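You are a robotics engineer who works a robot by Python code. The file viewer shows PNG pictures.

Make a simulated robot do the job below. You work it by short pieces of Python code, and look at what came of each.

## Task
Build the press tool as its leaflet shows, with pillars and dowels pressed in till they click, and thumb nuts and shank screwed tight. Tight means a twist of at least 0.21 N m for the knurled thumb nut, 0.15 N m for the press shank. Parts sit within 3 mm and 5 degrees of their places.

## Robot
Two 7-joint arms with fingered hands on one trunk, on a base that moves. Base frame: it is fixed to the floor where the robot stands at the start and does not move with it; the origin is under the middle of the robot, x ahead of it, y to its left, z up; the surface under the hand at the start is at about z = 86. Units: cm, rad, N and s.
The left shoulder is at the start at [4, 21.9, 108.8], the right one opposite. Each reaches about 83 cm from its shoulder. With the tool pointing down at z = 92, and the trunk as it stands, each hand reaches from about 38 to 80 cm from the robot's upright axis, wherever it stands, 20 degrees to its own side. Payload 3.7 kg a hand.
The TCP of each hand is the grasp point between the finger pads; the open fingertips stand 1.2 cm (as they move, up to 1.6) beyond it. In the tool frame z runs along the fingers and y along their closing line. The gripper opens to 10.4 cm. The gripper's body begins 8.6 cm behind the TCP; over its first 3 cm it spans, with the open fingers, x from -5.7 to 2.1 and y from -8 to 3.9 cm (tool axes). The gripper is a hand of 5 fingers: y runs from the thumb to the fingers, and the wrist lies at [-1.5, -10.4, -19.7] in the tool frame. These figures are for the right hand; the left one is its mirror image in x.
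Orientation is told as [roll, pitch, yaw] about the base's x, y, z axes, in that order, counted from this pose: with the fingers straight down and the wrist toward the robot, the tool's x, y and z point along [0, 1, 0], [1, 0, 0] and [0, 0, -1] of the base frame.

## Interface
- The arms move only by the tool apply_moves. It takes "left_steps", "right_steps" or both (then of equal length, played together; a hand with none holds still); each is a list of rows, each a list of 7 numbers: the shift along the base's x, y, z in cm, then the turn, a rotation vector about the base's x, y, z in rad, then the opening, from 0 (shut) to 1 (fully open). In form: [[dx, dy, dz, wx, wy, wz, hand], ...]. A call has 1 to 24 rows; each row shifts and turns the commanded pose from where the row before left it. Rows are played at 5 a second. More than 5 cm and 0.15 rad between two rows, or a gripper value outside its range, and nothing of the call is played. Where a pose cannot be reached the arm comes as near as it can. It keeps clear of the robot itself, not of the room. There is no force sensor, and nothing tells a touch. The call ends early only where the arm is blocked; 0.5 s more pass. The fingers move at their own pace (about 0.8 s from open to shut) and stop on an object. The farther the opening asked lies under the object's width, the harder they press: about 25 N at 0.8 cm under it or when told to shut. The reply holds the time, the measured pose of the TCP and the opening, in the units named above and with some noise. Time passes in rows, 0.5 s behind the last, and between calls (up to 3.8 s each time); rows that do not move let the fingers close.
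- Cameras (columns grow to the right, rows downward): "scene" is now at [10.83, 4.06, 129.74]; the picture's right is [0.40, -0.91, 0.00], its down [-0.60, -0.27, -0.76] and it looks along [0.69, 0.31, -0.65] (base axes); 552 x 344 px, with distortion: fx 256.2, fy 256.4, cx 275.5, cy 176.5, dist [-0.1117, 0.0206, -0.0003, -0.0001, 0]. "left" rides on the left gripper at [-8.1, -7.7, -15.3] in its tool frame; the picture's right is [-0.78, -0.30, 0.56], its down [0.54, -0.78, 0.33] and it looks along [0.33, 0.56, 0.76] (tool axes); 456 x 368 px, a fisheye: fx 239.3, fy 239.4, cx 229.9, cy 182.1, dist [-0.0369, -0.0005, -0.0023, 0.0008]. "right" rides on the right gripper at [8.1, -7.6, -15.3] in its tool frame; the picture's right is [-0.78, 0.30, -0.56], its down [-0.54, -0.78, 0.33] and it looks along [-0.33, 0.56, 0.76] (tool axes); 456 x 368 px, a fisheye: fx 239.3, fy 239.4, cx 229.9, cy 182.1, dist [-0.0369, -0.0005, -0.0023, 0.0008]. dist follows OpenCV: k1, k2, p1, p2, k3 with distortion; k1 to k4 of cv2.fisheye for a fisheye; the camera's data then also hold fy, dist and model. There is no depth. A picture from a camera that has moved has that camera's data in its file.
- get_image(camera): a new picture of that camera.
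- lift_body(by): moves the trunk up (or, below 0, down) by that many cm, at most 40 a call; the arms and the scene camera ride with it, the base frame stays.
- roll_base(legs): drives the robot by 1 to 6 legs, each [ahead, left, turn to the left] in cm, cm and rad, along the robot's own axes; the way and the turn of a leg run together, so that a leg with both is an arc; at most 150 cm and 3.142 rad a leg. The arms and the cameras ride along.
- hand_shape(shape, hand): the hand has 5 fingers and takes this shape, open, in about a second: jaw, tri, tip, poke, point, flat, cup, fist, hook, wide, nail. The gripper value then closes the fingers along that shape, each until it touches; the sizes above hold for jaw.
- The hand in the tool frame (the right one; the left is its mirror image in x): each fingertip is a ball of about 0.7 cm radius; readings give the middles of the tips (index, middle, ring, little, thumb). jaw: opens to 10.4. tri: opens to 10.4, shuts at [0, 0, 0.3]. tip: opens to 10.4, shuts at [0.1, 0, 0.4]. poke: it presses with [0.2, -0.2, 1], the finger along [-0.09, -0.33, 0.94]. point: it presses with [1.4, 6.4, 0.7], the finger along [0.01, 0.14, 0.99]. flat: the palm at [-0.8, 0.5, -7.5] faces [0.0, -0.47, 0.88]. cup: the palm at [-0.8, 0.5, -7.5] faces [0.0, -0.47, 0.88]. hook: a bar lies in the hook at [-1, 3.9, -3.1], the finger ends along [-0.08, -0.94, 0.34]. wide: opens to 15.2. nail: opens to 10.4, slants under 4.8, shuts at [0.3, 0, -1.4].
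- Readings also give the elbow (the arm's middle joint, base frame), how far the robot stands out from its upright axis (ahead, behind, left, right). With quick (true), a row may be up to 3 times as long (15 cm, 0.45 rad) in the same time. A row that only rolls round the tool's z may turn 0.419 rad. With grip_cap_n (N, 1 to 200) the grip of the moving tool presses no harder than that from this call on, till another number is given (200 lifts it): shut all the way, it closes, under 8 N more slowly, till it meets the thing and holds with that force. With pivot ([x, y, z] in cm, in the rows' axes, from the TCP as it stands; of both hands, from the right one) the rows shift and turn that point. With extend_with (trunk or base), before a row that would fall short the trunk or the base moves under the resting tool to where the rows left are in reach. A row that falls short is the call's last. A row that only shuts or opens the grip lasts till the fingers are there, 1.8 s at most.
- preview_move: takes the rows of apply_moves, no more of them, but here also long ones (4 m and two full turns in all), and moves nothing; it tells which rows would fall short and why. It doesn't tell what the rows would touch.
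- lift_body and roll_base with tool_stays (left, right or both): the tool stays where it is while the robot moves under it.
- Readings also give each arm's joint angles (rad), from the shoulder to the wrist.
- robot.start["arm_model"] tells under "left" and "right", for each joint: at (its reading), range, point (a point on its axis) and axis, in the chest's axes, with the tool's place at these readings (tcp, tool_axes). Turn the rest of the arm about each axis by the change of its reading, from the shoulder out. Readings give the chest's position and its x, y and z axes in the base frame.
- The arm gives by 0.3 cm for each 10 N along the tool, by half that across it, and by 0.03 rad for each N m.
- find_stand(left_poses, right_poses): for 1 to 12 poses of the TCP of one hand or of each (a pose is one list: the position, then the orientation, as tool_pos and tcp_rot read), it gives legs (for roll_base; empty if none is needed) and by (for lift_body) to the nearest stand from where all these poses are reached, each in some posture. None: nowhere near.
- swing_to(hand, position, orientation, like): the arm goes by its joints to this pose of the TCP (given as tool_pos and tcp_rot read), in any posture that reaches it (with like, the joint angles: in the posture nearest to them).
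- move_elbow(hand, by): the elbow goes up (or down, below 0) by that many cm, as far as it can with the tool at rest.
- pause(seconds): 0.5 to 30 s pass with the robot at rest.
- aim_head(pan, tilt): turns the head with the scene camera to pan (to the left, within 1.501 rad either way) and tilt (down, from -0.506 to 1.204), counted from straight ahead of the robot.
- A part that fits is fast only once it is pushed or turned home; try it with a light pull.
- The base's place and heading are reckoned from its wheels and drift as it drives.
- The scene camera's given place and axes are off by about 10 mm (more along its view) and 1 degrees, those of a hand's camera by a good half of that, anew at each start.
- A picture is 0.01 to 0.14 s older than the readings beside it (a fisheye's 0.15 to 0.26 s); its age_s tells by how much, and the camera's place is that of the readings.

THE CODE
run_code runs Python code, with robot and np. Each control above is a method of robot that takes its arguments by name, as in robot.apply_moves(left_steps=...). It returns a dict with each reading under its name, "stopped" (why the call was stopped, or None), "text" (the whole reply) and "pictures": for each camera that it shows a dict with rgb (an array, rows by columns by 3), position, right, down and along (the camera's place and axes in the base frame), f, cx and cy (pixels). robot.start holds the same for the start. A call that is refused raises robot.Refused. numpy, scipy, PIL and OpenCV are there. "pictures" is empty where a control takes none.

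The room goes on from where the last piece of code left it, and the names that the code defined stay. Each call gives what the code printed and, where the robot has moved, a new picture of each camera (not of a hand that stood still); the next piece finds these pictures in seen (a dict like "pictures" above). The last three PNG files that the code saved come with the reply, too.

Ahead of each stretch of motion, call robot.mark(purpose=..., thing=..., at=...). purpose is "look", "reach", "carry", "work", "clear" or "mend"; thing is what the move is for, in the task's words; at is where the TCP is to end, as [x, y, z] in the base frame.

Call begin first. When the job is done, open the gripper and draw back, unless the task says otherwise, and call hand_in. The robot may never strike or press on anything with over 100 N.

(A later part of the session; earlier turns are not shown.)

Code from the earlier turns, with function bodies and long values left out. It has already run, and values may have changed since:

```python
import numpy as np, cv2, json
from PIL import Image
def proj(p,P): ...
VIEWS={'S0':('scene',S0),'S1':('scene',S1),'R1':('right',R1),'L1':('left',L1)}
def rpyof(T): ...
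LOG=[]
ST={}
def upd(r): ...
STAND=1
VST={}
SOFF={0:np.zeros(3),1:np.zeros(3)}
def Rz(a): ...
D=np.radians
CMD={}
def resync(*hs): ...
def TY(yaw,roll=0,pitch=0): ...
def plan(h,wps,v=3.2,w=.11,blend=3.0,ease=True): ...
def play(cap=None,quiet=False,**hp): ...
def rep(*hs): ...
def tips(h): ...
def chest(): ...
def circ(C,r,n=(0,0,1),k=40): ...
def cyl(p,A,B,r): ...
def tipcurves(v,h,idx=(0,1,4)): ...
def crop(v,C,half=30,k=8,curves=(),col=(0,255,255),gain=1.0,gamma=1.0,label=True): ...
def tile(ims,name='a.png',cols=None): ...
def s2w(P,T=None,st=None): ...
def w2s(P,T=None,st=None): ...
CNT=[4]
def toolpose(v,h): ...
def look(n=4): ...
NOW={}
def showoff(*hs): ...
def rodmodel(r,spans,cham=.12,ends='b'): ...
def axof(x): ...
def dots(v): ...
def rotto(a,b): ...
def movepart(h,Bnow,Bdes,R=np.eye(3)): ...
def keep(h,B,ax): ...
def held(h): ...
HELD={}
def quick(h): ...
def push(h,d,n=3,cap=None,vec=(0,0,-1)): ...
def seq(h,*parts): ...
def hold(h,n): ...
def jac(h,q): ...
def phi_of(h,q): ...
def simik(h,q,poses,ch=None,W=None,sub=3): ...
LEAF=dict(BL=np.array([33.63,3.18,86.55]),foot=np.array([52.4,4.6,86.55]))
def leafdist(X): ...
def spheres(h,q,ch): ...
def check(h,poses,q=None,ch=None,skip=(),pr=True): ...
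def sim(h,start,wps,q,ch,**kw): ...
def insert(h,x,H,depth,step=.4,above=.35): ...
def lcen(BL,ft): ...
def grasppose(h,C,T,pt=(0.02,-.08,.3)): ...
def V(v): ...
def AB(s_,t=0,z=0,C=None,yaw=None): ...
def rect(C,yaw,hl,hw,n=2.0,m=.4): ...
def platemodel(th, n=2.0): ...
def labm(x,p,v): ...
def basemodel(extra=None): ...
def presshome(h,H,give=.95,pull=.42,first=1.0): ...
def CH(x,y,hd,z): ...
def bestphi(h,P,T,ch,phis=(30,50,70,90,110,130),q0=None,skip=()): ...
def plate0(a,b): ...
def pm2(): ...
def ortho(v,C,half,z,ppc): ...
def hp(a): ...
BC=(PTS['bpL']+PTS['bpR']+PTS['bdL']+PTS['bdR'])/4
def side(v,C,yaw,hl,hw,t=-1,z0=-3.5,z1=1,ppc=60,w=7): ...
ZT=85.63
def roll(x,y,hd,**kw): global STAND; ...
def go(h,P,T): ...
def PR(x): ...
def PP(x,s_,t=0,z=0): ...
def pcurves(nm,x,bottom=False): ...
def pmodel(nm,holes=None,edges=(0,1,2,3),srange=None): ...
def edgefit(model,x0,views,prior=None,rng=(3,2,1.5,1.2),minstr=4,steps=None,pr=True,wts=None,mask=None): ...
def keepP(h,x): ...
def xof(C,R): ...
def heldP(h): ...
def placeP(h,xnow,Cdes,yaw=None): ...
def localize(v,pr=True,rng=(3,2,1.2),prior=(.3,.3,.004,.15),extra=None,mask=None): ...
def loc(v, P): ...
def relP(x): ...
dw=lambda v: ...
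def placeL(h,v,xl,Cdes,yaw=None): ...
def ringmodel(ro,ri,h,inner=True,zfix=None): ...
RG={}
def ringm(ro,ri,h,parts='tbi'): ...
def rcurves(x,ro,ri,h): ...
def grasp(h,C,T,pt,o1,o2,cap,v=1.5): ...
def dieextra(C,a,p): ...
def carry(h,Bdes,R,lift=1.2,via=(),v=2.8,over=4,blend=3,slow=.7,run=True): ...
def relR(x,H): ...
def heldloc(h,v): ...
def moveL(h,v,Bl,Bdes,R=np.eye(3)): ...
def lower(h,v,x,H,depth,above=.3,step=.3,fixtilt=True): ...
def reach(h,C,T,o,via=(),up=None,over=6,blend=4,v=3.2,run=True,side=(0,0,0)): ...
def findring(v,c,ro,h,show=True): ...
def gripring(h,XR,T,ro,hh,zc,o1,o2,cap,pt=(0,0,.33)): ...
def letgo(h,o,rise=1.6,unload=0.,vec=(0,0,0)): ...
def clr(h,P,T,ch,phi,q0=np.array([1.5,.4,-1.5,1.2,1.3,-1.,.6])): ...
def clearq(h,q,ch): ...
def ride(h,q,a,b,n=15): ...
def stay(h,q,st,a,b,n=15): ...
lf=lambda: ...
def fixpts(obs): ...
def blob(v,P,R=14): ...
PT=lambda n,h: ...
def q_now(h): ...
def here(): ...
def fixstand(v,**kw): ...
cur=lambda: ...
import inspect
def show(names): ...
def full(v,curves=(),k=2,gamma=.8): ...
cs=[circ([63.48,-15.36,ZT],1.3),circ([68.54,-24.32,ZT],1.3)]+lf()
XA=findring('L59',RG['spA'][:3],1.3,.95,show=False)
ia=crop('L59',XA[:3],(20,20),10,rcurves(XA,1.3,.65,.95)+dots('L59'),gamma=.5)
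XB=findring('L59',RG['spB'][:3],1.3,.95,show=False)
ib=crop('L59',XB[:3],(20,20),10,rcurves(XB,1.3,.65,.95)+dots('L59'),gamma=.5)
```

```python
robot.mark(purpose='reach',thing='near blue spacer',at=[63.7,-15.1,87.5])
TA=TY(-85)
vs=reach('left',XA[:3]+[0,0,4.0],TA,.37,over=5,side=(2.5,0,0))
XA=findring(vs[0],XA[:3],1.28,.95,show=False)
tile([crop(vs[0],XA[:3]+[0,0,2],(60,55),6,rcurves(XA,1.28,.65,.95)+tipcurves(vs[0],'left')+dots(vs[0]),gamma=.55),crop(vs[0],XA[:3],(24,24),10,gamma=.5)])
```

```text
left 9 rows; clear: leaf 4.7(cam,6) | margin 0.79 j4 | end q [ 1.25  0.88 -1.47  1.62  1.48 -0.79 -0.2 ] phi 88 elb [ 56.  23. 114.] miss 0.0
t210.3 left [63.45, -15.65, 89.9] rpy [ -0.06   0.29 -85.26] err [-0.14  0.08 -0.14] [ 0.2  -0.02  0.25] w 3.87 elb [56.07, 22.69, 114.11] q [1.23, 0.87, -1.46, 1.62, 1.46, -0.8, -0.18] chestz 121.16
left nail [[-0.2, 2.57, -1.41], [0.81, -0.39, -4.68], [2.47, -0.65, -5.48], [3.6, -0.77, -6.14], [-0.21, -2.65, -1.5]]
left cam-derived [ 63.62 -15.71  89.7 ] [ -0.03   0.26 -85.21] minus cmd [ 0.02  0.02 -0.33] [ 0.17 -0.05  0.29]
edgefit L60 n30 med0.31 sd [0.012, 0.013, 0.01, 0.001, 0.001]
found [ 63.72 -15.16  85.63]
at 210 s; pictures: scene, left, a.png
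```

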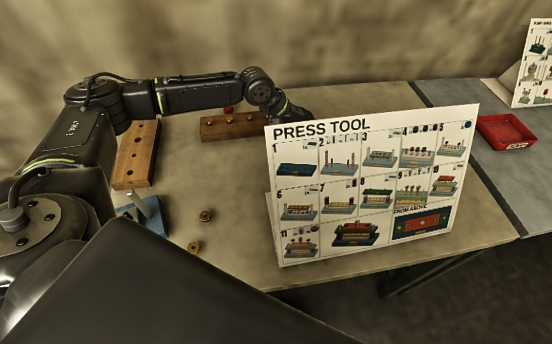

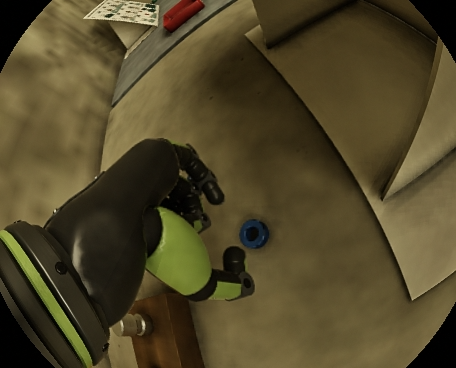

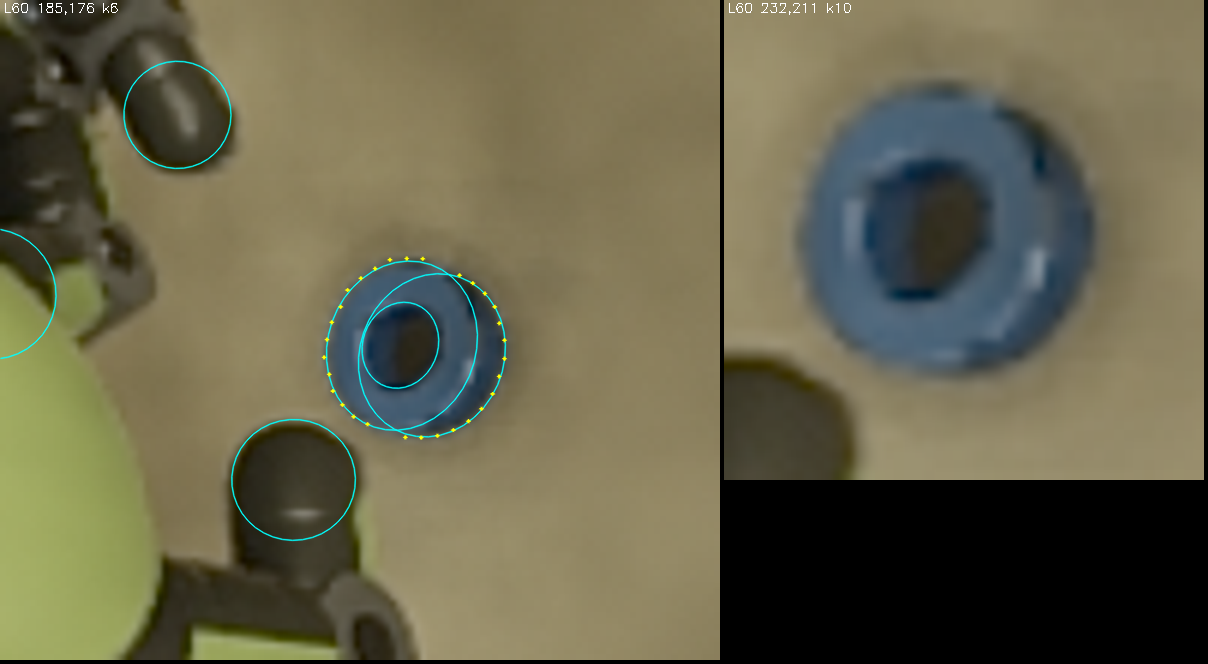

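```python
def ringfree(x,p,v):
    return ringm(x[3],x[4],x[5],'tbi')(np.r_[x[:3],0,0],p,v)
xx=edgefit(ringfree,np.r_[XA[:3],1.3,.65,.95],['L60'],prior=[.3,.3,.01,.2,.2,.3],rng=(2,1.5,1.2)); print(xx)
XA[:2]=xx[:2]; SRO,SRI,SH=1.3,.65,1.0
vs=grasp('left',np.r_[XA[:2],ZT+.72],TA,(-.2,-.04,-1.45),.37,.36,5)
v=vs[0]
P,Tw=s2w(*NOW['left']); tp=np.array(ST['left_fingertips']); c=P+Tw@((tp[0]+tp[4])/2); print('pinch mid',c)
x=edgefit(ringm(SRO,SRI,SH,'tbi'),np.r_[c[:2],ZT,0,0],[v],prior=[.2,.2,.05,.02,.02],rng=(3,2,1.2)); print(x[:3]-XA[:3],np.degrees(x[3:5]))
tile([crop(v,x[:3]+[0,0,.6],(40,40),8,rcurves(x,SRO,SRI,SH)+tipcurves(v,'left',(0,4))+dots(v),gamma=.55),crop(v,x[:3]+[0,0,.6],(40,40),8,gamma=.55)])
```

```text
edgefit L60 n48 med0.20 sd [0.019, 0.016, 0.01, 0.014, 0.01, 0.051]
[ 63.76 -15.2   85.63   1.35   0.67   0.79]
t212.7 left [63.6, -15.81, 85.27] rpy [ -0.29  -0.11 -85.71] err [-0.23  0.08  0.04] [0.04 0.22 0.  ] w 2.17 elb [56.15, 22.27, 111.93] q [1.14, 0.84, -1.46, 1.54, 1.45, -0.72, -0.26] chestz 121.16
left nail [[-0.35, 1.61, -1.44], [0.93, -0.39, -4.7], [2.47, -0.65, -5.48], [3.61, -0.83, -6.21], [-0.23, -2.08, -1.52]]
left cam-derived [ 63.73 -15.86  85.02] [ -0.16  -0.33 -85.65] minus cmd [-0.09  0.02 -0.21] [-0.17  0.08  0.06]
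pinch mid [ 63.53 -15.    86.5 ]
edgefit L61 n43 med0.38 sd [0.029, 0.028, 0.043, 0.015, 0.015]
[-0.18  0.18 -0.04] [-0.72 -0.22]
at 213 s; pictures: scene, left, a.png
```

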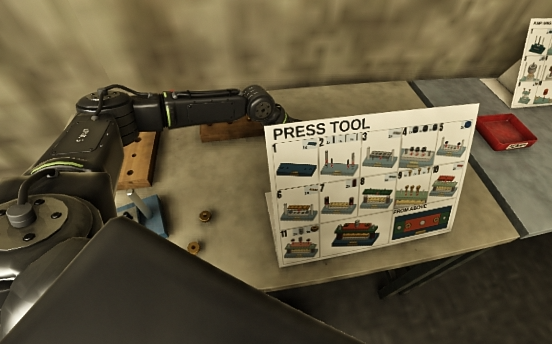

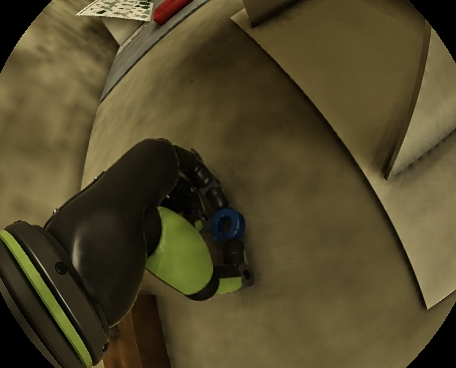

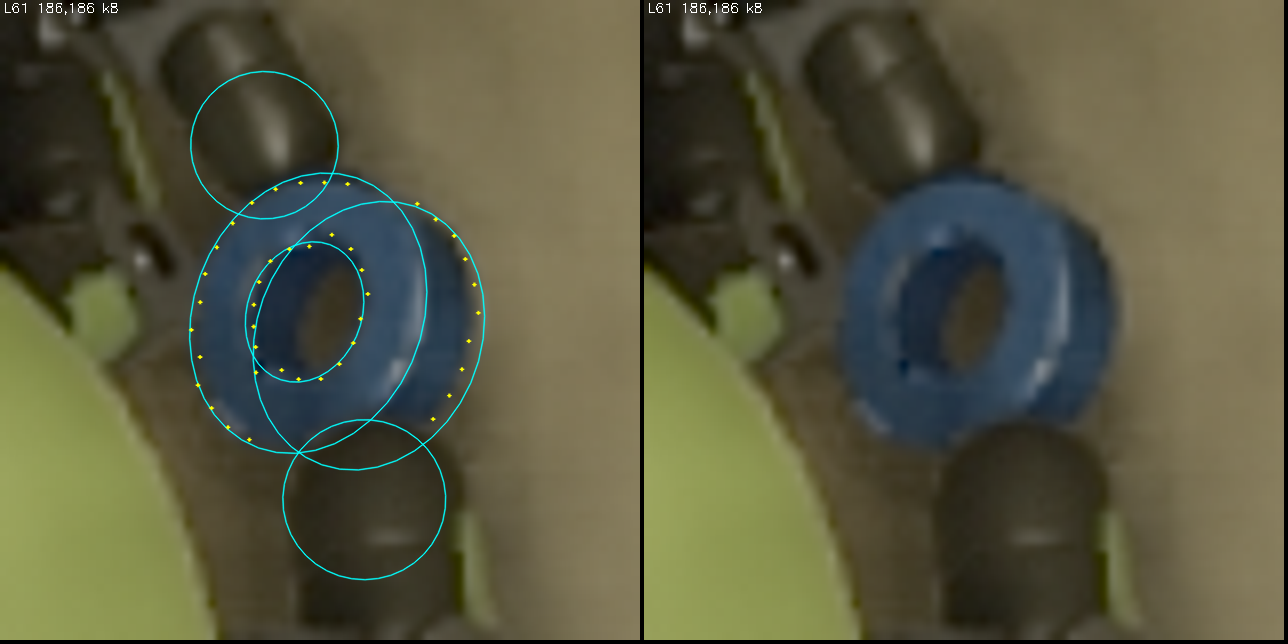

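```python
def nofinger(v,uv,h='left',r=.85):
    P,T=toolpose(v,h); p=V(v); ok=np.ones(len(uv),bool)
    t=np.array(VST[v][h+'_fingertips'][4]); C=P+T@t; c=proj(p,C); rr=np.linalg.norm(proj(p,circ(C,r,C-p['position']))-c,axis=1).mean()
    return np.linalg.norm(uv-c,axis=1)>rr
xx=edgefit(ringfree,np.r_[x[:2],ZT,1.3,.65,.9],['L61'],prior=[.3,.3,.01,.2,.2,.3],rng=(2,1.5,1.2),mask=nofinger); print(xx)
xr=np.r_[xx[:3],0,0]
tile([crop('L61',x[:3]+[0,0,.6],(30,30),10,rcurves(xr,*xx[3:])+dots('L61'),gamma=.55)])
ch=chest(); print(bestphi('left',AB(6.6,0,4),TY(10),CH(10,0,14,121)))
```

```text
edgefit L61 n43 med0.33 sd [0.023, 0.018, 0.01, 0.017, 0.01, 0.041]
[ 63.57 -15.08  85.63   1.31   0.64   0.86]
30:L19 P8 m0.2/j6 q2=0.4 | 50:L19 P8 m0.3/j4 q2=0.7 | 70:L19 P8 m0.3/j4 q2=0.9 | 90:L19 P8 m0.3/j4 q2=0.9 | 110:L19 P8 m0.3/j4 q2=0.8 | 130:L19 P8 m0.0/j3 q2=0.6
at 213 s; pictures: a.png
```

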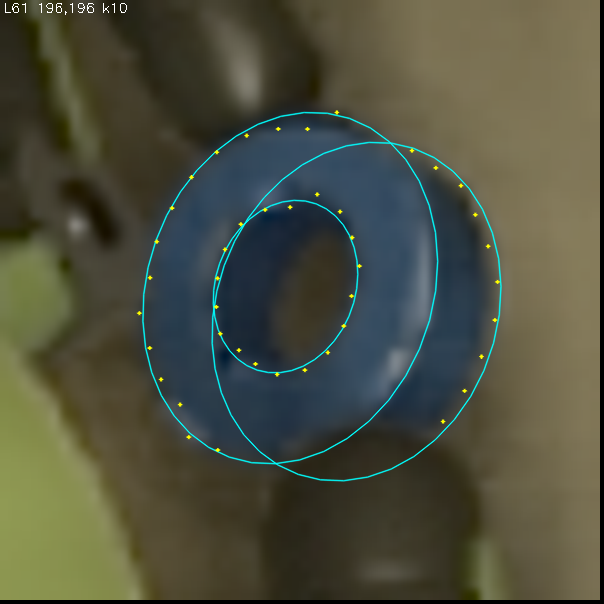

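```python
SRO,SRI,SH=1.3,.64,.86
keep('left',xr[:3],np.array([0,0,1.])); print(HELD['left'])
for hd in(-20,-10,0,7,14):
    ch=CH(10,0,hd,121); print('heading',hd)
    print('  R dowel y10 ',bestphi('left',AB(6.6,0,1),TY(10),ch,phis=(50,70,90,110)))
    print('  L dowel y-10',bestphi('left',AB(-6.6,0,1),TY(-10),ch,phis=(50,70,90,110)))
    print('  spB y-70    ',bestphi('left',np.array([68.8,-24,85]),TY(-70),ch,phis=(50,70,90,110)))
    print('  spB y-85    ',bestphi('left',np.array([68.8,-24,85]),TY(-85),ch,phis=(50,70,90,110)))
```

```text
(array([-0.26, -0.16, -0.61]), array([-0.  ,  0.01, -1.  ]))
heading -20
  R dowel y10  50:x2 | 70:x2 | 90:x2 | 110:x2
  L dowel y-10 50:L31 P3 m0.0/j2 q2=2.6 | 70:L31 P3 m0.0/j2 q2=2.6 | 90:L31 P3 m0.0/j2 q2=2.6 | 110:L31 P3 m0.2/j2 q2=2.4
  spB y-70     50:L5 P8 m0.4/j2 q2=0.0 | 70:L5 P8 m0.5/j2 q2=0.1 | 90:L5 P8 m0.5/j2 q2=0.1 | 110:L4 P8 m0.4/j2 q2=0.0
  spB y-85     50:L3 P7 m0.3/j2 q2=-0.1 | 70:L3 P7 m0.4/j2 q2=-0.0 | 90:L3 P7 m0.4/j2 q2=-0.0 | 110:L3 P7 m0.3/j2 q2=-0.1
heading -10
  R dowel y10  50:x0 | 70:x0 | 90:x0 | 110:x0
  L dowel y-10 50:L34 P3 m0.0/j2 q2=2.6 | 70:L34 P3 m0.1/j2 q2=2.4 | 90:L34 P3 m0.2/j4 q2=2.2 | 110:L34 P3 m0.2/j4 q2=2.1
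  spB y-70     50:x1 | 70:x1 | 90:x1 | 110:x1
  spB y-85     50:x3 | 70:x3 | 90:x3 | 110:x3
heading 0
  R dowel y10  50:L19 P6 m0.1/j4 q2=0.8 | 70:L19 P6 m0.1/j4 q2=1.1 | 90:L19 P6 m0.1/j4 q2=1.3 | 110:L19 P6 m0.1/j4 q2=1.2
  L dowel y-10 50:x0 | 70:L35 P3 m0.0/j3 q2=2.0 | 90:L35 P3 m0.1/j3 q2=1.9 | 110:L35 P3 m0.3/j4 q2=1.8
  spB y-70     50:x4 | 70:x4 | 90:x4 | 110:x4
  spB y-85     50:x6 | 70:x6 | 90:x6 | 110:x6
heading 7
  R dowel y10  50:L19 P6 m0.2/j4 q2=0.7 | 70:L19 P6 m0.2/j4 q2=1.0 | 90:L19 P6 m0.2/j4 q2=1.1 | 110:L19 P6 m0.2/j4 q2=1.0
  L dowel y-10 50:L35 P3 m0.0/j3 q2=1.6 | 70:L35 P3 m0.0/j3 q2=1.6 | 90:L35 P3 m0.0/j3 q2=1.6 | 110:L35 P3 m0.3/j4 q2=1.6
  spB y-70     50:x7 | 70:x7 | 90:x7 | 110:x7
  spB y-85     50:x9 | 70:x9 | 90:x9 | 110:x9
heading 14
  R dowel y10  50:L19 P6 m0.3/j4 q2=0.7 | 70:L19 P6 m0.3/j4 q2=0.9 | 90:L19 P6 m0.3/j4 q2=0.9 | 110:L19 P6 m0.3/j4 q2=0.8
  L dowel y-10 50:L35 P3 m0.4/j4 q2=0.8 | 70:L35 P3 m0.4/j4 q2=1.1 | 90:L35 P3 m0.4/j4 q2=1.3 | 110:L35 P3 m0.2/j3 q2=1.3
  spB y-70     50:x10 | 70:x10 | 90:x10 | 110:x10
  spB y-85     50:x12 | 70:x12 | 90:x12 | 110:x12
at 213 s; pictures: none, as the robot has not moved
```

```python
robot.mark(purpose='carry',thing='near blue spacer to the right dowel',at=[47.4,26.6,89.5])
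P,T=CMD['left']; play(left=[(P+[0,0,.8*(i+1)],T,0.) for i in range(3)]); tips('left')
k=look(); v='L%d'%k
B,ax=held('left'); x0=np.r_[B,ax[:2]/ax[2]]
x=edgefit(ringm(SRO,SRI,SH,'tbi'),x0,[v],prior=[.1,.1,.1,.05,.05],rng=(3,2,1.2),mask=nofinger); print(x[:3]-B,np.degrees(x[3:5]))
tile([crop(v,x[:3]+[0,0,.6],(30,30),10,rcurves(x,SRO,SRI,SH)+dots(v),gamma=.55),crop(v,x[:3]+[0,0,.6],(30,30),10,gamma=.55)])
```

```text
t214.4 left [63.68, -15.94, 87.54] rpy [ -0.29  -0.11 -85.71] err [-0.15 -0.05 -0.09] [0.04 0.22 0.  ] w 1.87 elb [55.93, 22.16, 113.07] q [1.21, 0.85, -1.48, 1.57, 1.48, -0.75, -0.23] chestz 120.91
left nail [[-0.32, 1.74, -1.31], [0.97, -0.39, -5.76], [2.46, -0.56, -6.41], [3.77, -0.61, -6.96], [-0.35, -1.87, -1.54]]
edgefit L62 n41 med0.22 sd [0.038, 0.038, 0.06, 0.018, 0.023]
[ 0.03 -0.06 -0.05] [-2.9  -1.45]
at 214 s; pictures: scene, left, a.png
```

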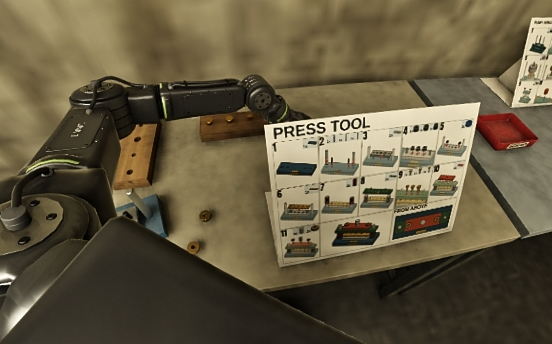

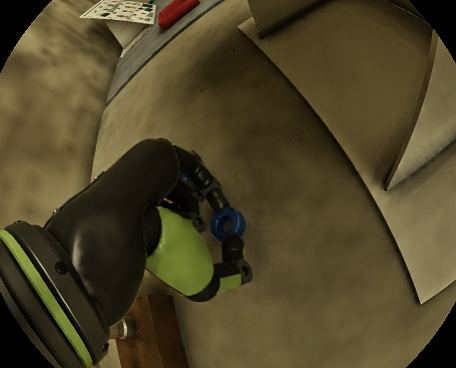

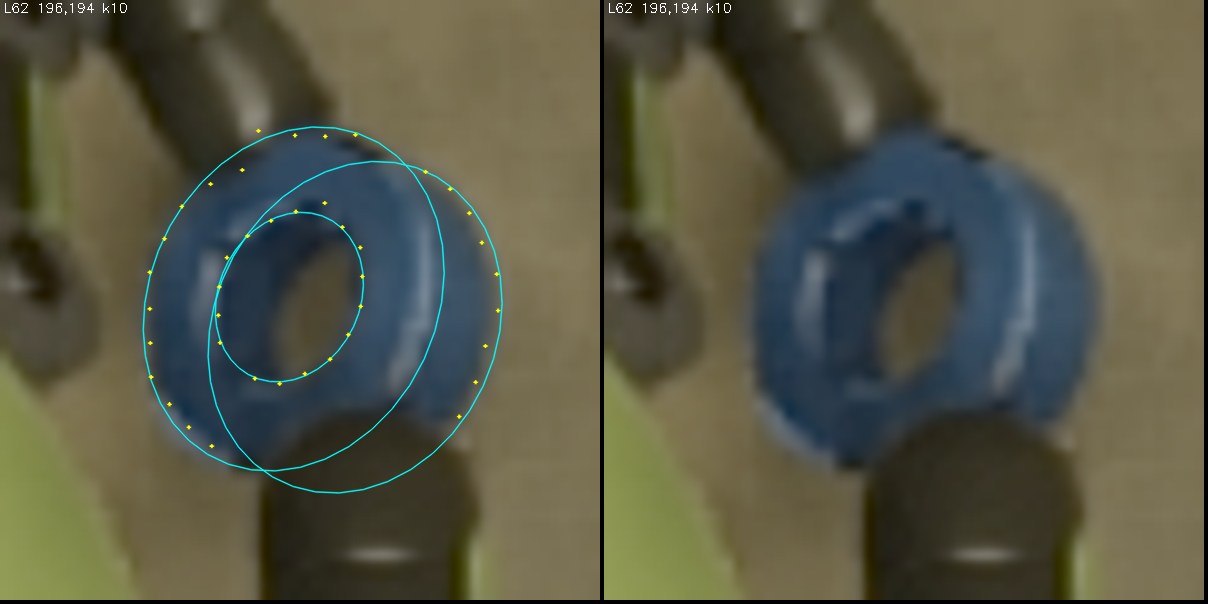

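```python
last=None
for L in LOG:
    tp=np.array(L['left_fingertips']); s=(L['left_shape'],round(L['left_grip_width'],1))
    if s!=last and L['t']>100: print('%.1f'%L['t'],L['left_shape'],L['left_grip_width'],'sep %.2f'%np.linalg.norm(tp[0]-tp[4]),tp[0],tp[1],tp[4])
    last=s
r=robot.get_image(camera='left'); print({k:v for k,v in r.items() if k not in('pictures',)})
```

```text
120.3 tri 9.73 sep 11.41 [-0.75  5.48  0.36] [0.86 5.48 0.49] [ 0.07 -5.9   0.16]
127.9 tri 7.63 sep 9.07 [-0.9   4.47  0.34] [0.93 4.41 0.39] [-0.02 -4.56  0.27]
130.3 tri 5.11 sep 6.68 [-0.85  3.21  0.39] [0.72 3.33 0.31] [-0.03 -3.42  0.29]
135.6 tri 4.43 sep 6.42 [-0.91  3.05  0.35] [0.89 3.28 0.48] [ 0.04 -3.3   0.38]
140.6 tri 6.82 sep 8.48 [-0.86  4.1   0.3 ] [0.78 4.23 0.41] [-0.1  -4.35  0.33]
143.9 tri 4.14 sep 5.75 [-0.85  2.82  0.3 ] [0.91 2.75 0.35] [-0.07 -2.88  0.32]
146.5 tri 1.48 sep 3.01 [-0.92  1.17  0.38] [0.78 1.3  0.45] [ 0.06 -1.67  0.27]
152.5 tri 3.66 sep 5.10 [-0.78  2.45  0.34] [0.83 2.4  0.44] [-0.05 -2.6   0.26]
157.1 tri 4.05 sep 5.60 [-0.78  2.72  0.36] [1.   2.72 0.4 ] [-0.03 -2.83  0.32]
159.7 tri 2.02 sep 3.47 [-0.91  1.51  0.35] [0.86 1.56 0.34] [-0.09 -1.86  0.24]
164.8 tri 1.77 sep 3.38 [-0.78  1.59  0.39] [0.86 1.56 0.34] [-0.16 -1.73  0.27]
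168.1 tri 3.68 sep 5.24 [-0.92  2.52  0.41] [0.77 2.53 0.33] [ 0.02 -2.63  0.3 ]
171.1 tri 0.01 sep 1.20 [-0.86  0.21  0.45] [0.94 0.21 0.36] [-0.08 -0.69  0.27]
173.3 tri 3.61 sep 5.09 [-0.92  2.39  0.41] [0.8  2.55 0.41] [-0.01 -2.62  0.32]
183.7 tri 3.46 sep 4.94 [-0.9   2.38  0.37] [0.79 2.41 0.39] [ 0.05 -2.47  0.38]
187.1 tri 1.11 sep 2.61 [-0.83  1.1   0.44] [0.81 1.19 0.45] [-0.08 -1.39  0.28]
201.6 tri 3.16 sep 4.85 [-0.93  2.32  0.44] [0.85 2.31 0.43] [ 0.06 -2.43  0.28]
204.1 tri 6.17 sep 7.73 [-0.98  3.81  0.46] [0.93 3.82 0.39] [-0.05 -3.86  0.35]
205.0 nail 9.27 sep 11.79 [-0.09  5.9   0.3 ] [ 0.87 -0.33 -4.45] [ 0.   -5.89  0.2 ]
210.3 nail 3.87 sep 5.22 [-0.2   2.57 -1.41] [ 0.81 -0.39 -4.68] [-0.21 -2.65 -1.5 ]
212.7 nail 2.17 sep 3.69 [-0.35  1.61 -1.44] [ 0.93 -0.39 -4.7 ] [-0.23 -2.08 -1.52]
214.4 nail 1.87 sep 3.62 [-0.32  1.74 -1.31] [ 0.97 -0.39 -5.76] [-0.35 -1.87 -1.54]
{'stopped': None, 'text': 'taken', 'taken': ''}
at 214 s; pictures: none, as the robot has not moved
```

```python
keep('left',x[:3],axof(x)); H0=HELD['left']
upd(robot.pause(seconds=2)); rep('left'); tips('left')
k=look(); v='L%d'%k
B,ax=held('left'); x0=np.r_[B,ax[:2]/ax[2]]
x=edgefit(ringm(SRO,SRI,SH,'tbi'),x0,[v],prior=[.1,.1,.1,.05,.05],rng=(3,2,1.2),mask=nofinger); print(x[:3]-B,np.degrees(x[3:5]))
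c=proj(V(v),x[:3]+[0,0,.6])
tile([crop('L62',c,(30,30),10,gamma=.55),crop(v,c,(30,30),10,gamma=.55)])
```

```text
t216.4 left [63.69, -15.94, 87.55] rpy [ -0.29  -0.11 -85.71] err [-0.14 -0.05 -0.08] [0.04 0.22 0.  ] w 1.87 elb [55.93, 22.16, 113.07] q [1.21, 0.85, -1.48, 1.57, 1.48, -0.75, -0.23] chestz 120.91
left nail [[-0.32, 1.74, -1.31], [0.97, -0.39, -5.76], [2.46, -0.56, -6.41], [3.77, -0.61, -6.96], [-0.35, -1.87, -1.54]]
edgefit L63 n41 med0.25 sd [0.037, 0.037, 0.059, 0.019, 0.022]
[ 0.04 -0.02 -0.05] [-4.18 -2.03]
at 216 s; pictures: scene, a.png
```

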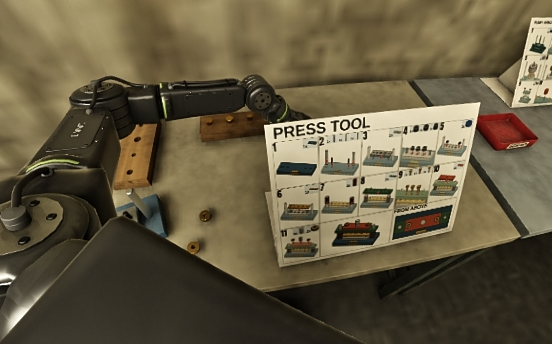

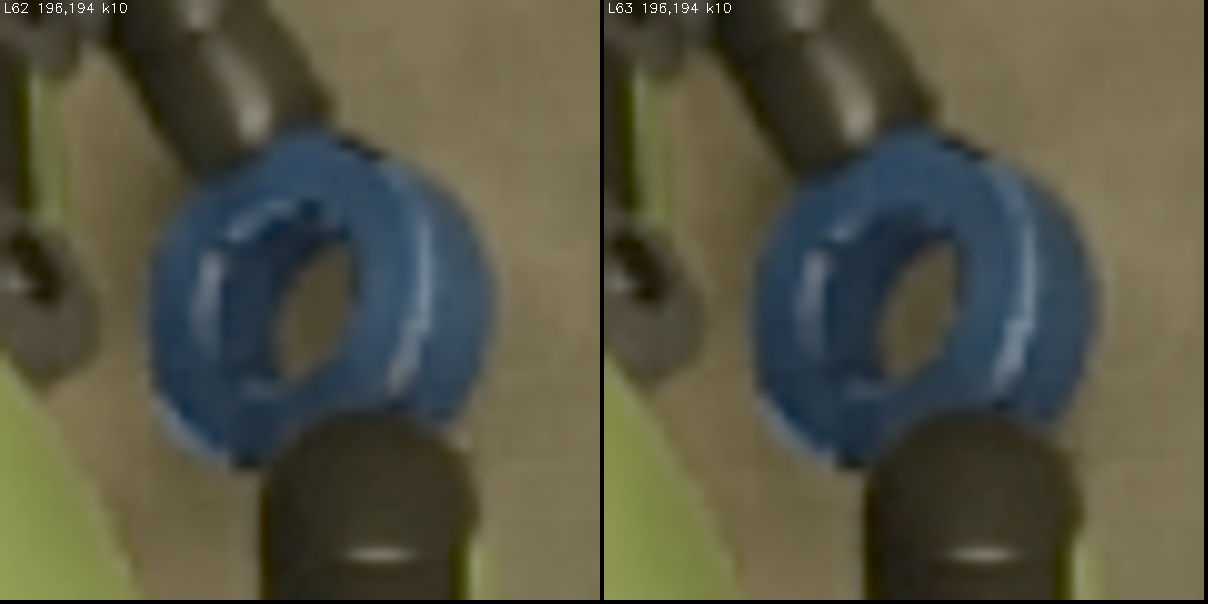

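```python
keep('left',xr[:3]+(s2w(*NOW['left'])[0]-toolpose('L61','left')[0])+[0,0,-.03],np.array([0,0,1.]))
for P_,yw in(((69.5,-6.5,103),-62),((68,-4,103),-55),((67,-2,103),-50)):
    ps=plan('left',[(w2s([67.5,-13,95]),None),go('left',P_,TY(yw))],blend=5); Q=check('left',ps)
    ride('left',Q[-1],here(),(10,0,14,121))
ride('right',ST['right_joint angles'],here(),(10,0,14,121));
```

```text
left 9 rows; clear: leaf 6.0(cam,2), table 5.8(hand,0) | margin 0.76 j4 | end q [ 1.48  1.13 -1.39  1.75  1.45 -1.03  0.15] phi 85 elb [ 54.  30. 120.] miss 0.0
ride left  end [ 54.52  40.66 103.38] yaw -14
left 10 rows; clear: leaf 5.8(cam,4), table 5.8(hand,0) | margin 0.62 j4 | end q [ 1.47  1.23 -1.39  1.89  1.36 -1.05  0.35] phi 85 elb [ 53.  32. 120.] miss 0.0
ride left leaf 8.3(cam) end [ 51.65  41.2  103.37] yaw -7
left 10 rows; clear: leaf 5.4(cam,4), table 5.9(hand,0) | margin 0.53 j4 | end q [ 1.47  1.29 -1.38  1.98  1.3  -1.07  0.47] phi 86 elb [ 51.  34. 120.] miss 0.0
ride left leaf 7.9(cam), pilL 8.6(hand) end [ 49.49  41.78 103.37] yaw -2
ride right  end [ 48.76 -28.41 125.17] yaw -11
at 216 s; pictures: none, as the robot has not moved
```

```python
ps=plan('left',[(w2s([67.5,-13,95]),None),go('left',(69.5,-6.5,103),TY(-62))],blend=5)
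play(left=ps); 
roll(10,0,14); resync(); SOFF[STAND]=SOFF[6].copy()
k=look(); rep('left')
fixstand('S%d'%k,extra=dieextra)
def asm(p): 
    return [c for c in basemodel(dieextra)(np.zeros(3),p,'S')]
Image.fromarray(full('S%d'%k,asm)).save('a.png'); Image.fromarray(full('L%d'%k,asm)).save('b.png')
```

```text
t218.6 left [69.34, -7.16, 103.21] rpy [  0.06  -0.23 -62.51] err [-0.12 -0.07 -0.01] [-0.23  0.01 -0.04] w 1.87 elb [54.46, 29.58, 119.94] q [1.48, 1.13, -1.39, 1.76, 1.45, -1.04, 0.17] chestz 120.66
rolled in 2.7 s None {} at [9.68 0.08] 14.6 stands out [58.2, 31.2, 56.6, 59.8]
t221.3 left [54.25, 39.76, 103.06] rpy [ -0.06  -0.06 -13.69] err [0. 0. 0.] [0. 0. 0.] w 1.87 elb [16.22, 52.96, 119.51] q [1.48, 1.13, -1.39, 1.76, 1.45, -1.04, 0.17] chestz 120.61
localize S64 [-0.09  0.12 -0.  ] 0.08 deg n 180 sd [0.01 0.01 0.01]
localize S64 [-0.   -0.03 -0.  ] 0.03 deg n 180 sd [0.01 0.02 0.01]
stand 8 [ 0.26 -0.26] -0.7104934123180929
at 221 s; pictures: scene, right, left, a.png, b.png
```

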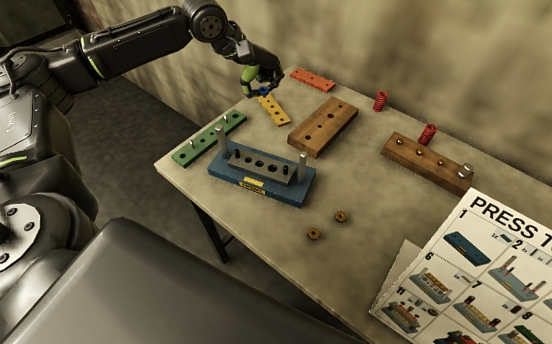

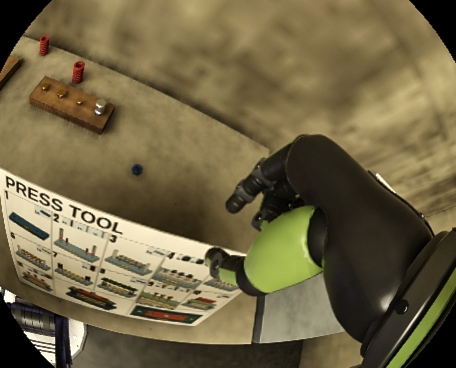

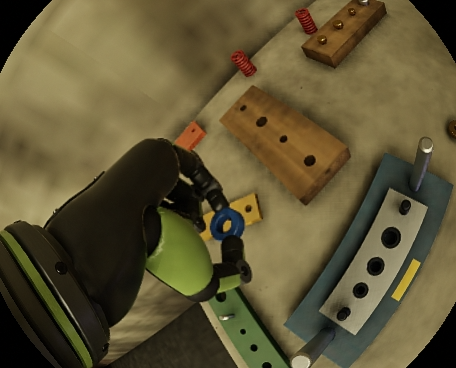

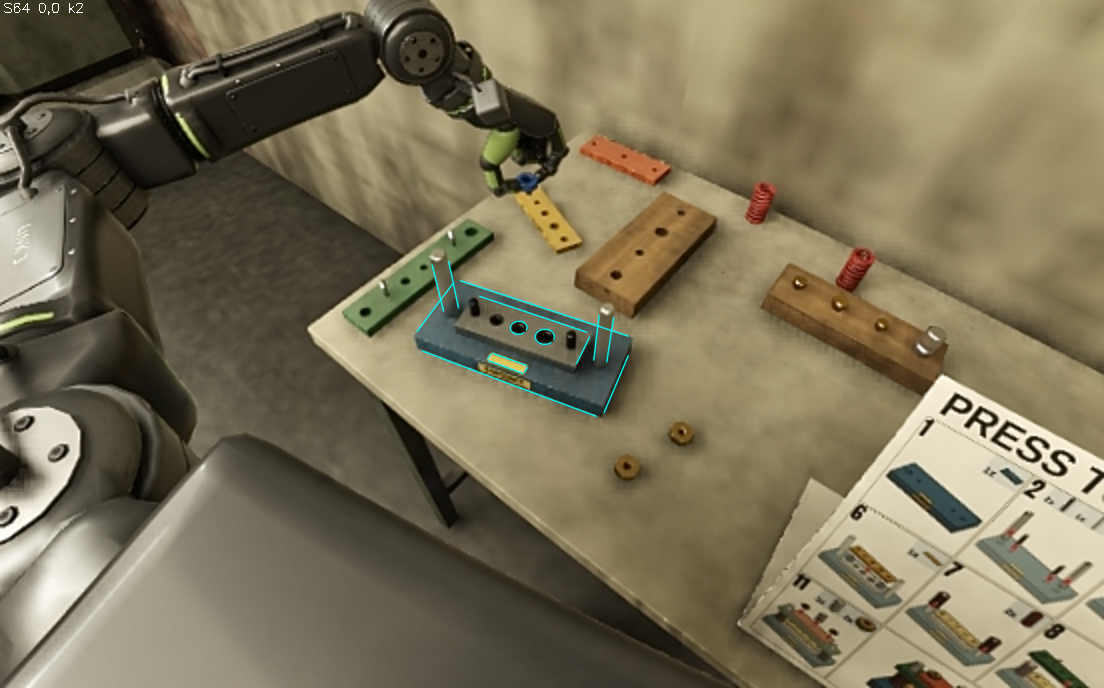

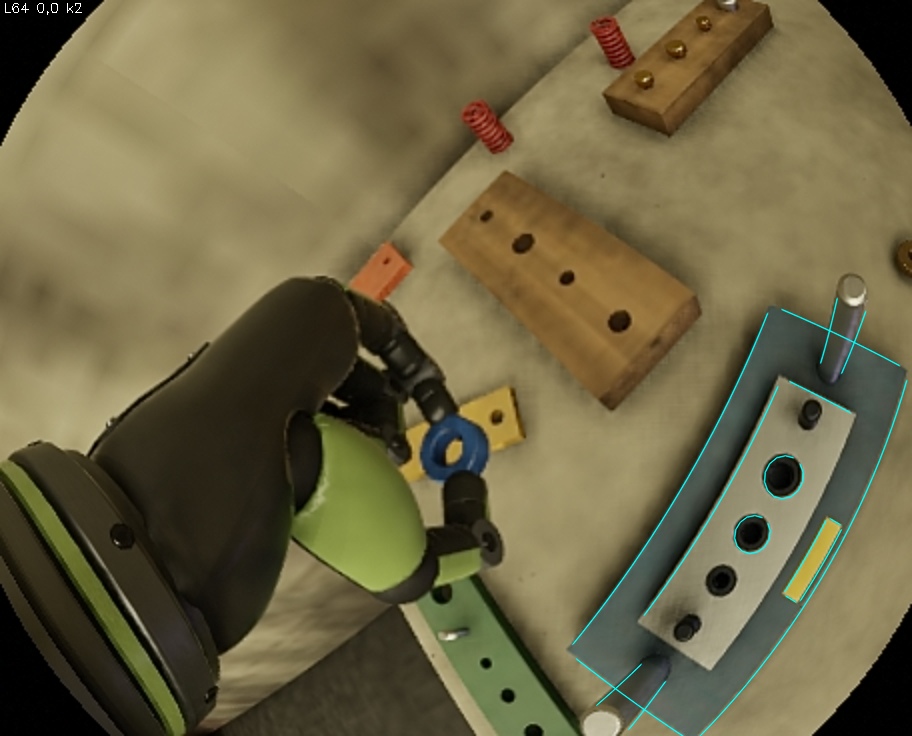

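```python
B,ax=held('left'); v='L64'
x=edgefit(ringm(SRO,SRI,SH,'tbi'),np.r_[B,ax[:2]/ax[2]],[v],prior=[.1,.1,.05,.03,.03],rng=(3,2,1.2),mask=nofinger); print(x[:3]-B,np.degrees(x[3:5]))
yaw_now=np.degrees(rpyof(s2w(*NOW['left'])[1])[2])
P,Tc=movepart('left',B,AB(6.6,0,3.95+.7),Rz(D(10-yaw_now)))
ps=plan('left',[(P+AB(-2.5,1.5,7)-BC,Tc),(P+[0,0,2.5],Tc),(P,Tc)],v=2.8,blend=3); check('left',ps)
play(left=ps); k=look(); showoff('left'); v='L%d'%k
localize(v,extra=dieextra); localize('S%d'%k,extra=dieextra)
x0=heldloc('left',v)
x=edgefit(ringm(SRO,SRI,SH,'tbi'),x0,[v,'S%d'%k],prior=[.15,.15,.1,.04,.04],rng=(3,2,1.2),mask=lambda v_,uv: nofinger(v_,uv)); print(x[:3]-x0[:3]); HD=AB(6.6,0,3.95); print(relR(x,HD))
dow=lambda s_: (lambda p: cyl(p,AB(s_,0,1.6),AB(s_,0,3.95),.6))
tile([crop(v,x[:3]+[0,0,-.3],(40,35),8,lambda p:rcurves(x,SRO,SRI,SH)+dots(v)+dow(6.6)(p),gamma=.5),crop('S%d'%k,x[:3]+[0,0,-.3],(20,18),15,lambda p:rcurves(x,SRO,SRI,SH)+dots('S%d'%k)+dow(6.6)(p),gamma=.5),crop(v,x[:3]+[0,0,-.3],(40,35),8,gamma=.5),crop('S%d'%k,x[:3]+[0,0,-.3],(20,18),15,gamma=.5)],cols=2)
```

```text
edgefit L64 n42 med0.17 sd [0.032, 0.02, 0.041, 0.017, 0.018]
[0.06 0.05 0.03] [-1.16 -0.55]
left 10 rows; clear: leaf 19.2(cam,9), pilR 1.8(hand,9) | margin 0.24 j4 | end q [ 1.28  0.97 -1.56  2.25  0.67 -1.31  1.34] phi 88 elb [ 20.  51. 115.] miss 0.0
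t223.5 left [46.95, 26.92, 92.51] rpy [-0.17  0.06 10.43] err [-0.28 -0.12 -0.18] [-0.18  0.05 -0.43] w 1.9 elb [20.11, 50.8, 115.28] q [1.29, 0.98, -1.56, 2.27, 0.68, -1.31, 1.34] chestz 120.4
left cam-derived [47.21 27.12 92.49] [-0.1   0.13 10.54] minus cmd [-0.02  0.09 -0.2 ] [-0.12  0.14 -0.32]
localize L65 [ 0.14  0.15 -0.18] 0.04 deg n 108 sd [0.01 0.01 0.02]
localize S65 [-0.03 -0.01  0.04] -0.08 deg n 174 sd [0.04 0.03 0.07]
edgefit L65 n40 med0.22 S65 n31 med0.80 sd [0.033, 0.041, 0.06, 0.022, 0.016]
[0.01 0.04 0.06]
('s 0.02 t -0.15 z 0.94 tilt', array([-1.41, -0.48]))
at 224 s; pictures: scene, left, a.png
```

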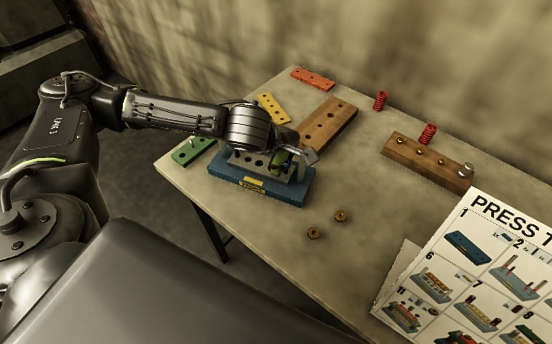

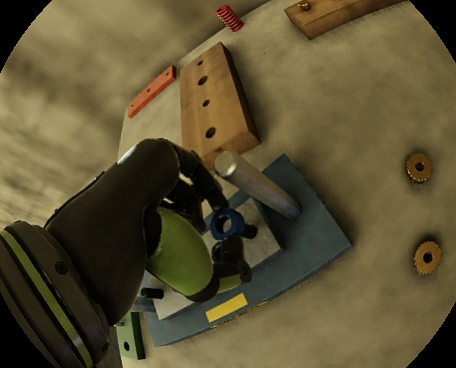

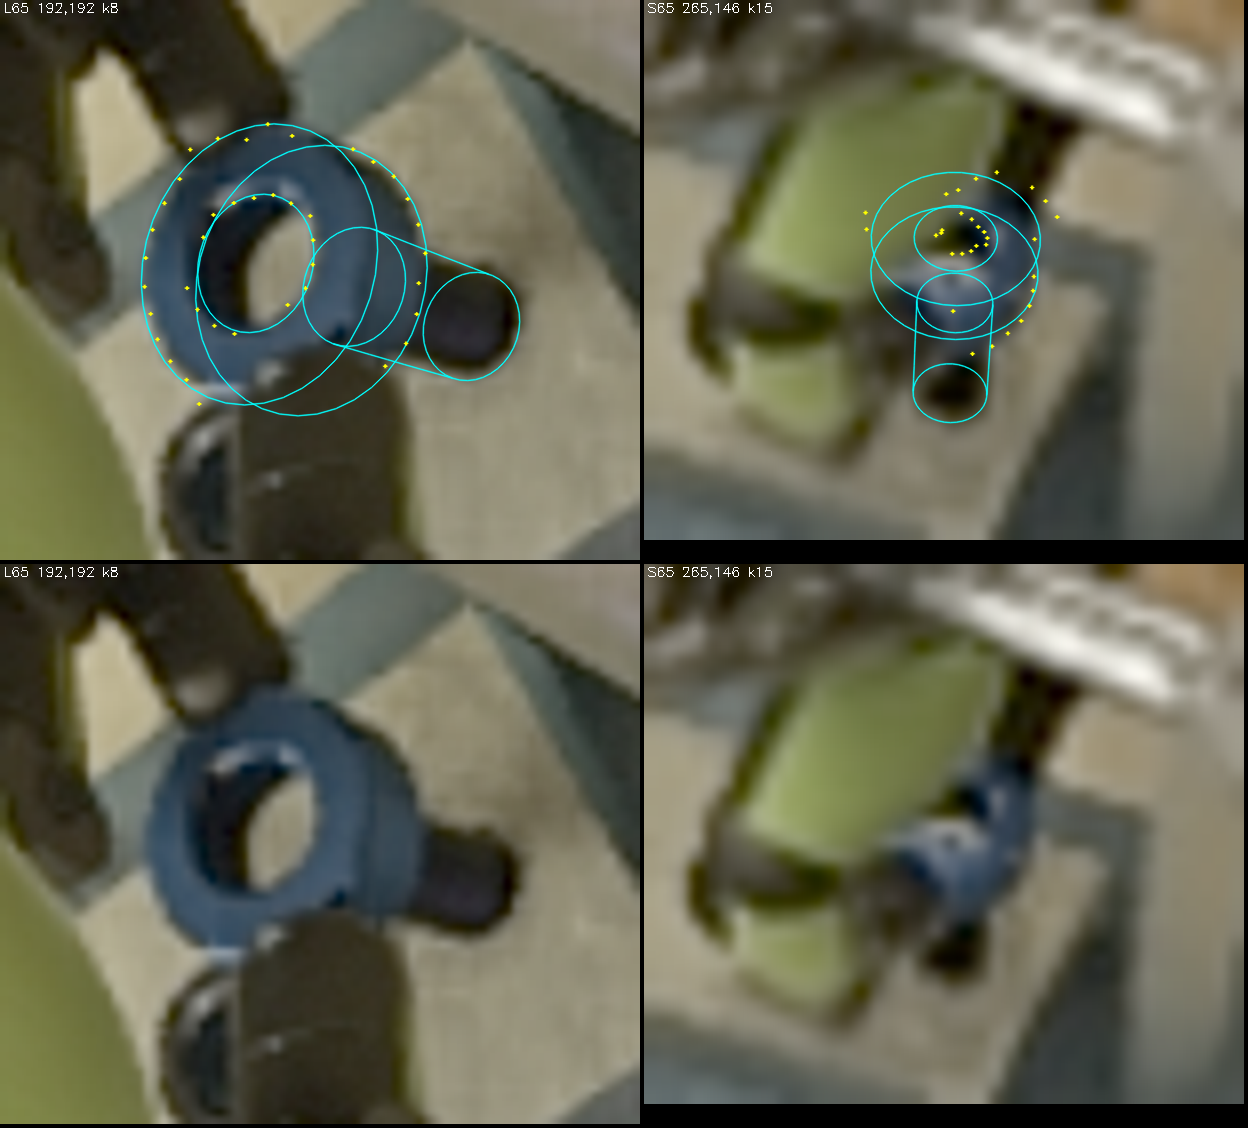

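```python
x=edgefit(ringm(SRO,SRI,SH,'tbi'),x0,[v],prior=[.1,.1,.05,.02,.02],rng=(3,2,1.2),mask=nofinger); print(relR(x,HD))
vs=lower('left',v,x,HD,.5,above=.25,step=.25,fixtilt=False); v=vs[0]
localize(v,extra=dieextra); x0=heldloc('left',v)
x=edgefit(ringm(SRO,SRI,SH,'tbi'),x0,[v],prior=[.15,.15,.1,.08,.08],rng=(3,2,1.2),mask=nofinger); print(x[:3]-x0[:3],relR(x,HD))
tile([crop(v,x[:3]+[0,0,-.3],(40,35),8,lambda p:rcurves(x,SRO,SRI,SH)+dots(v)+dow(6.6)(p),gamma=.5),crop(v,x[:3]+[0,0,-.3],(40,35),8,gamma=.5)],cols=2)
```

```text
edgefit L65 n38 med0.21 sd [0.024, 0.029, 0.042, 0.016, 0.013]
('s 0.01 t -0.14 z 0.91 tilt', array([-0.53, -0.5 ]))
t225.5 left [47.19, 27.05, 91.37] rpy [ 0.    0.   10.77] err [-0.17 -0.03  0.09] [-0.    0.03 -0.08] w 1.9 elb [20.22, 50.86, 114.45] q [1.26, 0.98, -1.58, 2.25, 0.63, -1.29, 1.36] chestz 120.4
left nail [[-0.31, 1.65, -1.46], [0.97, -0.39, -5.76], [2.46, -0.56, -6.41], [3.77, -0.61, -6.96], [-0.23, -1.78, -1.54]]
give [-0.08  0.06  0.05]
localize L66 [0.09 0.16 0.06] 0.13 deg n 107 sd [0.01 0.01 0.02]
edgefit L66 n37 med0.21 sd [0.043, 0.05, 0.073, 0.026, 0.018]
[-0.   -0.03  0.03] ('s -0.03 t -0.02 z -0.66 tilt', array([-2.25,  0.36]))
at 226 s; pictures: scene, left, a.png
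```

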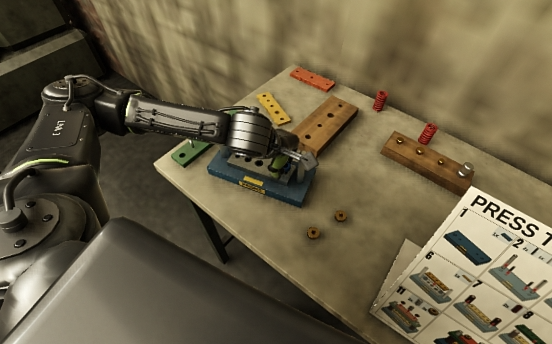

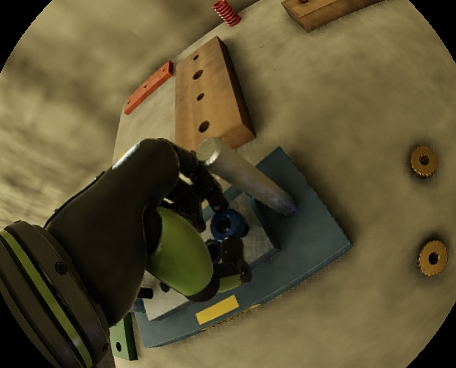

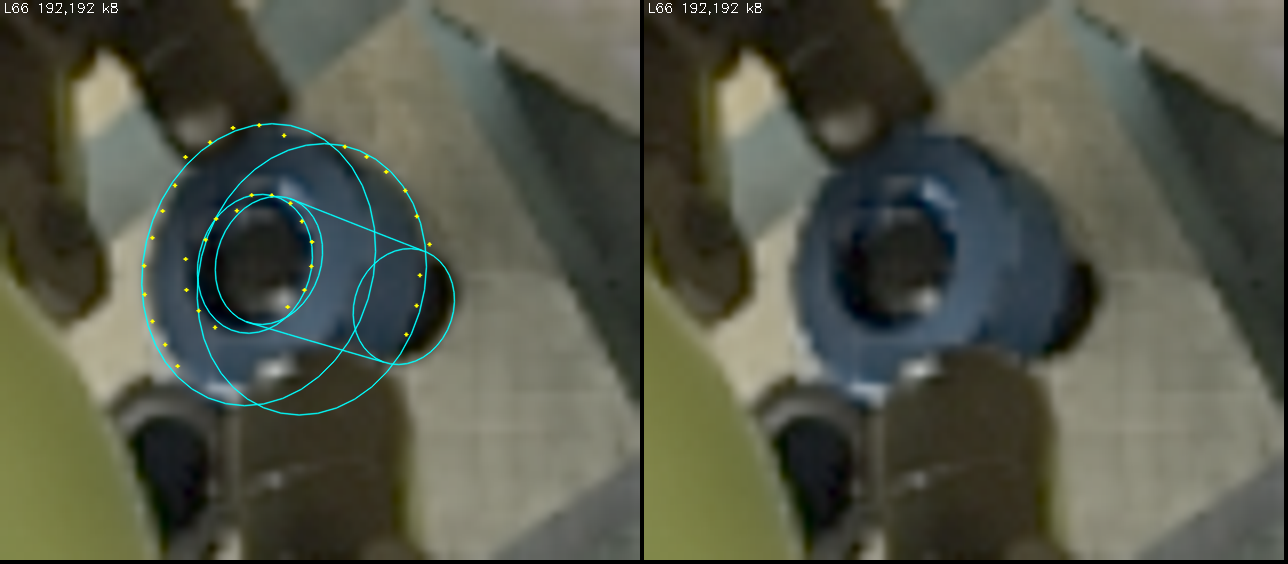

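```python
P,T=CMD['left']; d=1.62
play(left=[(P-[0,0,d*(i+1)/4],T,0.) for i in range(4)])
robot.mark(purpose='clear',thing='blue spacer on the right dowel',at=[54.3,39.8,103])
P,T=CMD['left']; 
RIDE=go('left',(54.5,40.5,103),TY(-14))
ps=seq('left',[(P,T,.28),(P,T,.34)],([(P+[0,0,3],T,.36),(P+AB(-2.5,1.5,9)-BC,T,.37),RIDE+(.37,)],dict(v=3,blend=2.5)))
check('left',ps); play(left=ps); k=look(); v='L%d'%k; localize(v,extra=dieextra)
xs=np.r_[AB(6.6,0,1.6),0,0]
tile([crop(v,xs[:3],(24,24),10,lambda p:rcurves(xs,SRO,SRI,SH)+dow(6.6)(p),gamma=.6),crop(v,xs[:3],(24,24),10,gamma=.6),crop('S%d'%k,xs[:3],(16,16),15,gamma=.6)])
```

```text
t226.6 left [47.18, 27.09, 89.75] rpy [ 0.    0.   10.83] err [-0.18  0.01  0.09] [-0.    0.03 -0.03] w 1.89 elb [20.14, 50.8, 113.37] q [1.22, 0.96, -1.59, 2.23, 0.58, -1.27, 1.37] chestz 120.4
left 12 rows; clear: leaf 19.0(cam,0), pilR 1.2(hand,0) | margin 0.26 j4 | end q [ 1.47  1.14 -1.42  1.74  1.46 -1.    0.14] phi 86 elb [ 16.  53. 119.] miss 0.0
t230.4 left [54.02, 40.83, 101.58] rpy [ -0.06  -0.06 -13.46] err [-0.12  0.17  0.05] [ 0.01 -0.04 -0.09] w 3.8 elb [15.83, 52.66, 119.56] q [1.44, 1.14, -1.39, 1.74, 1.45, -1.0, 0.13] chestz 120.69
localize L67 [ 0.14 -0.    0.01] 0.19 deg n 170 sd [0.01 0.01 0.02]
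at 230 s; pictures: scene, left, a.png
```

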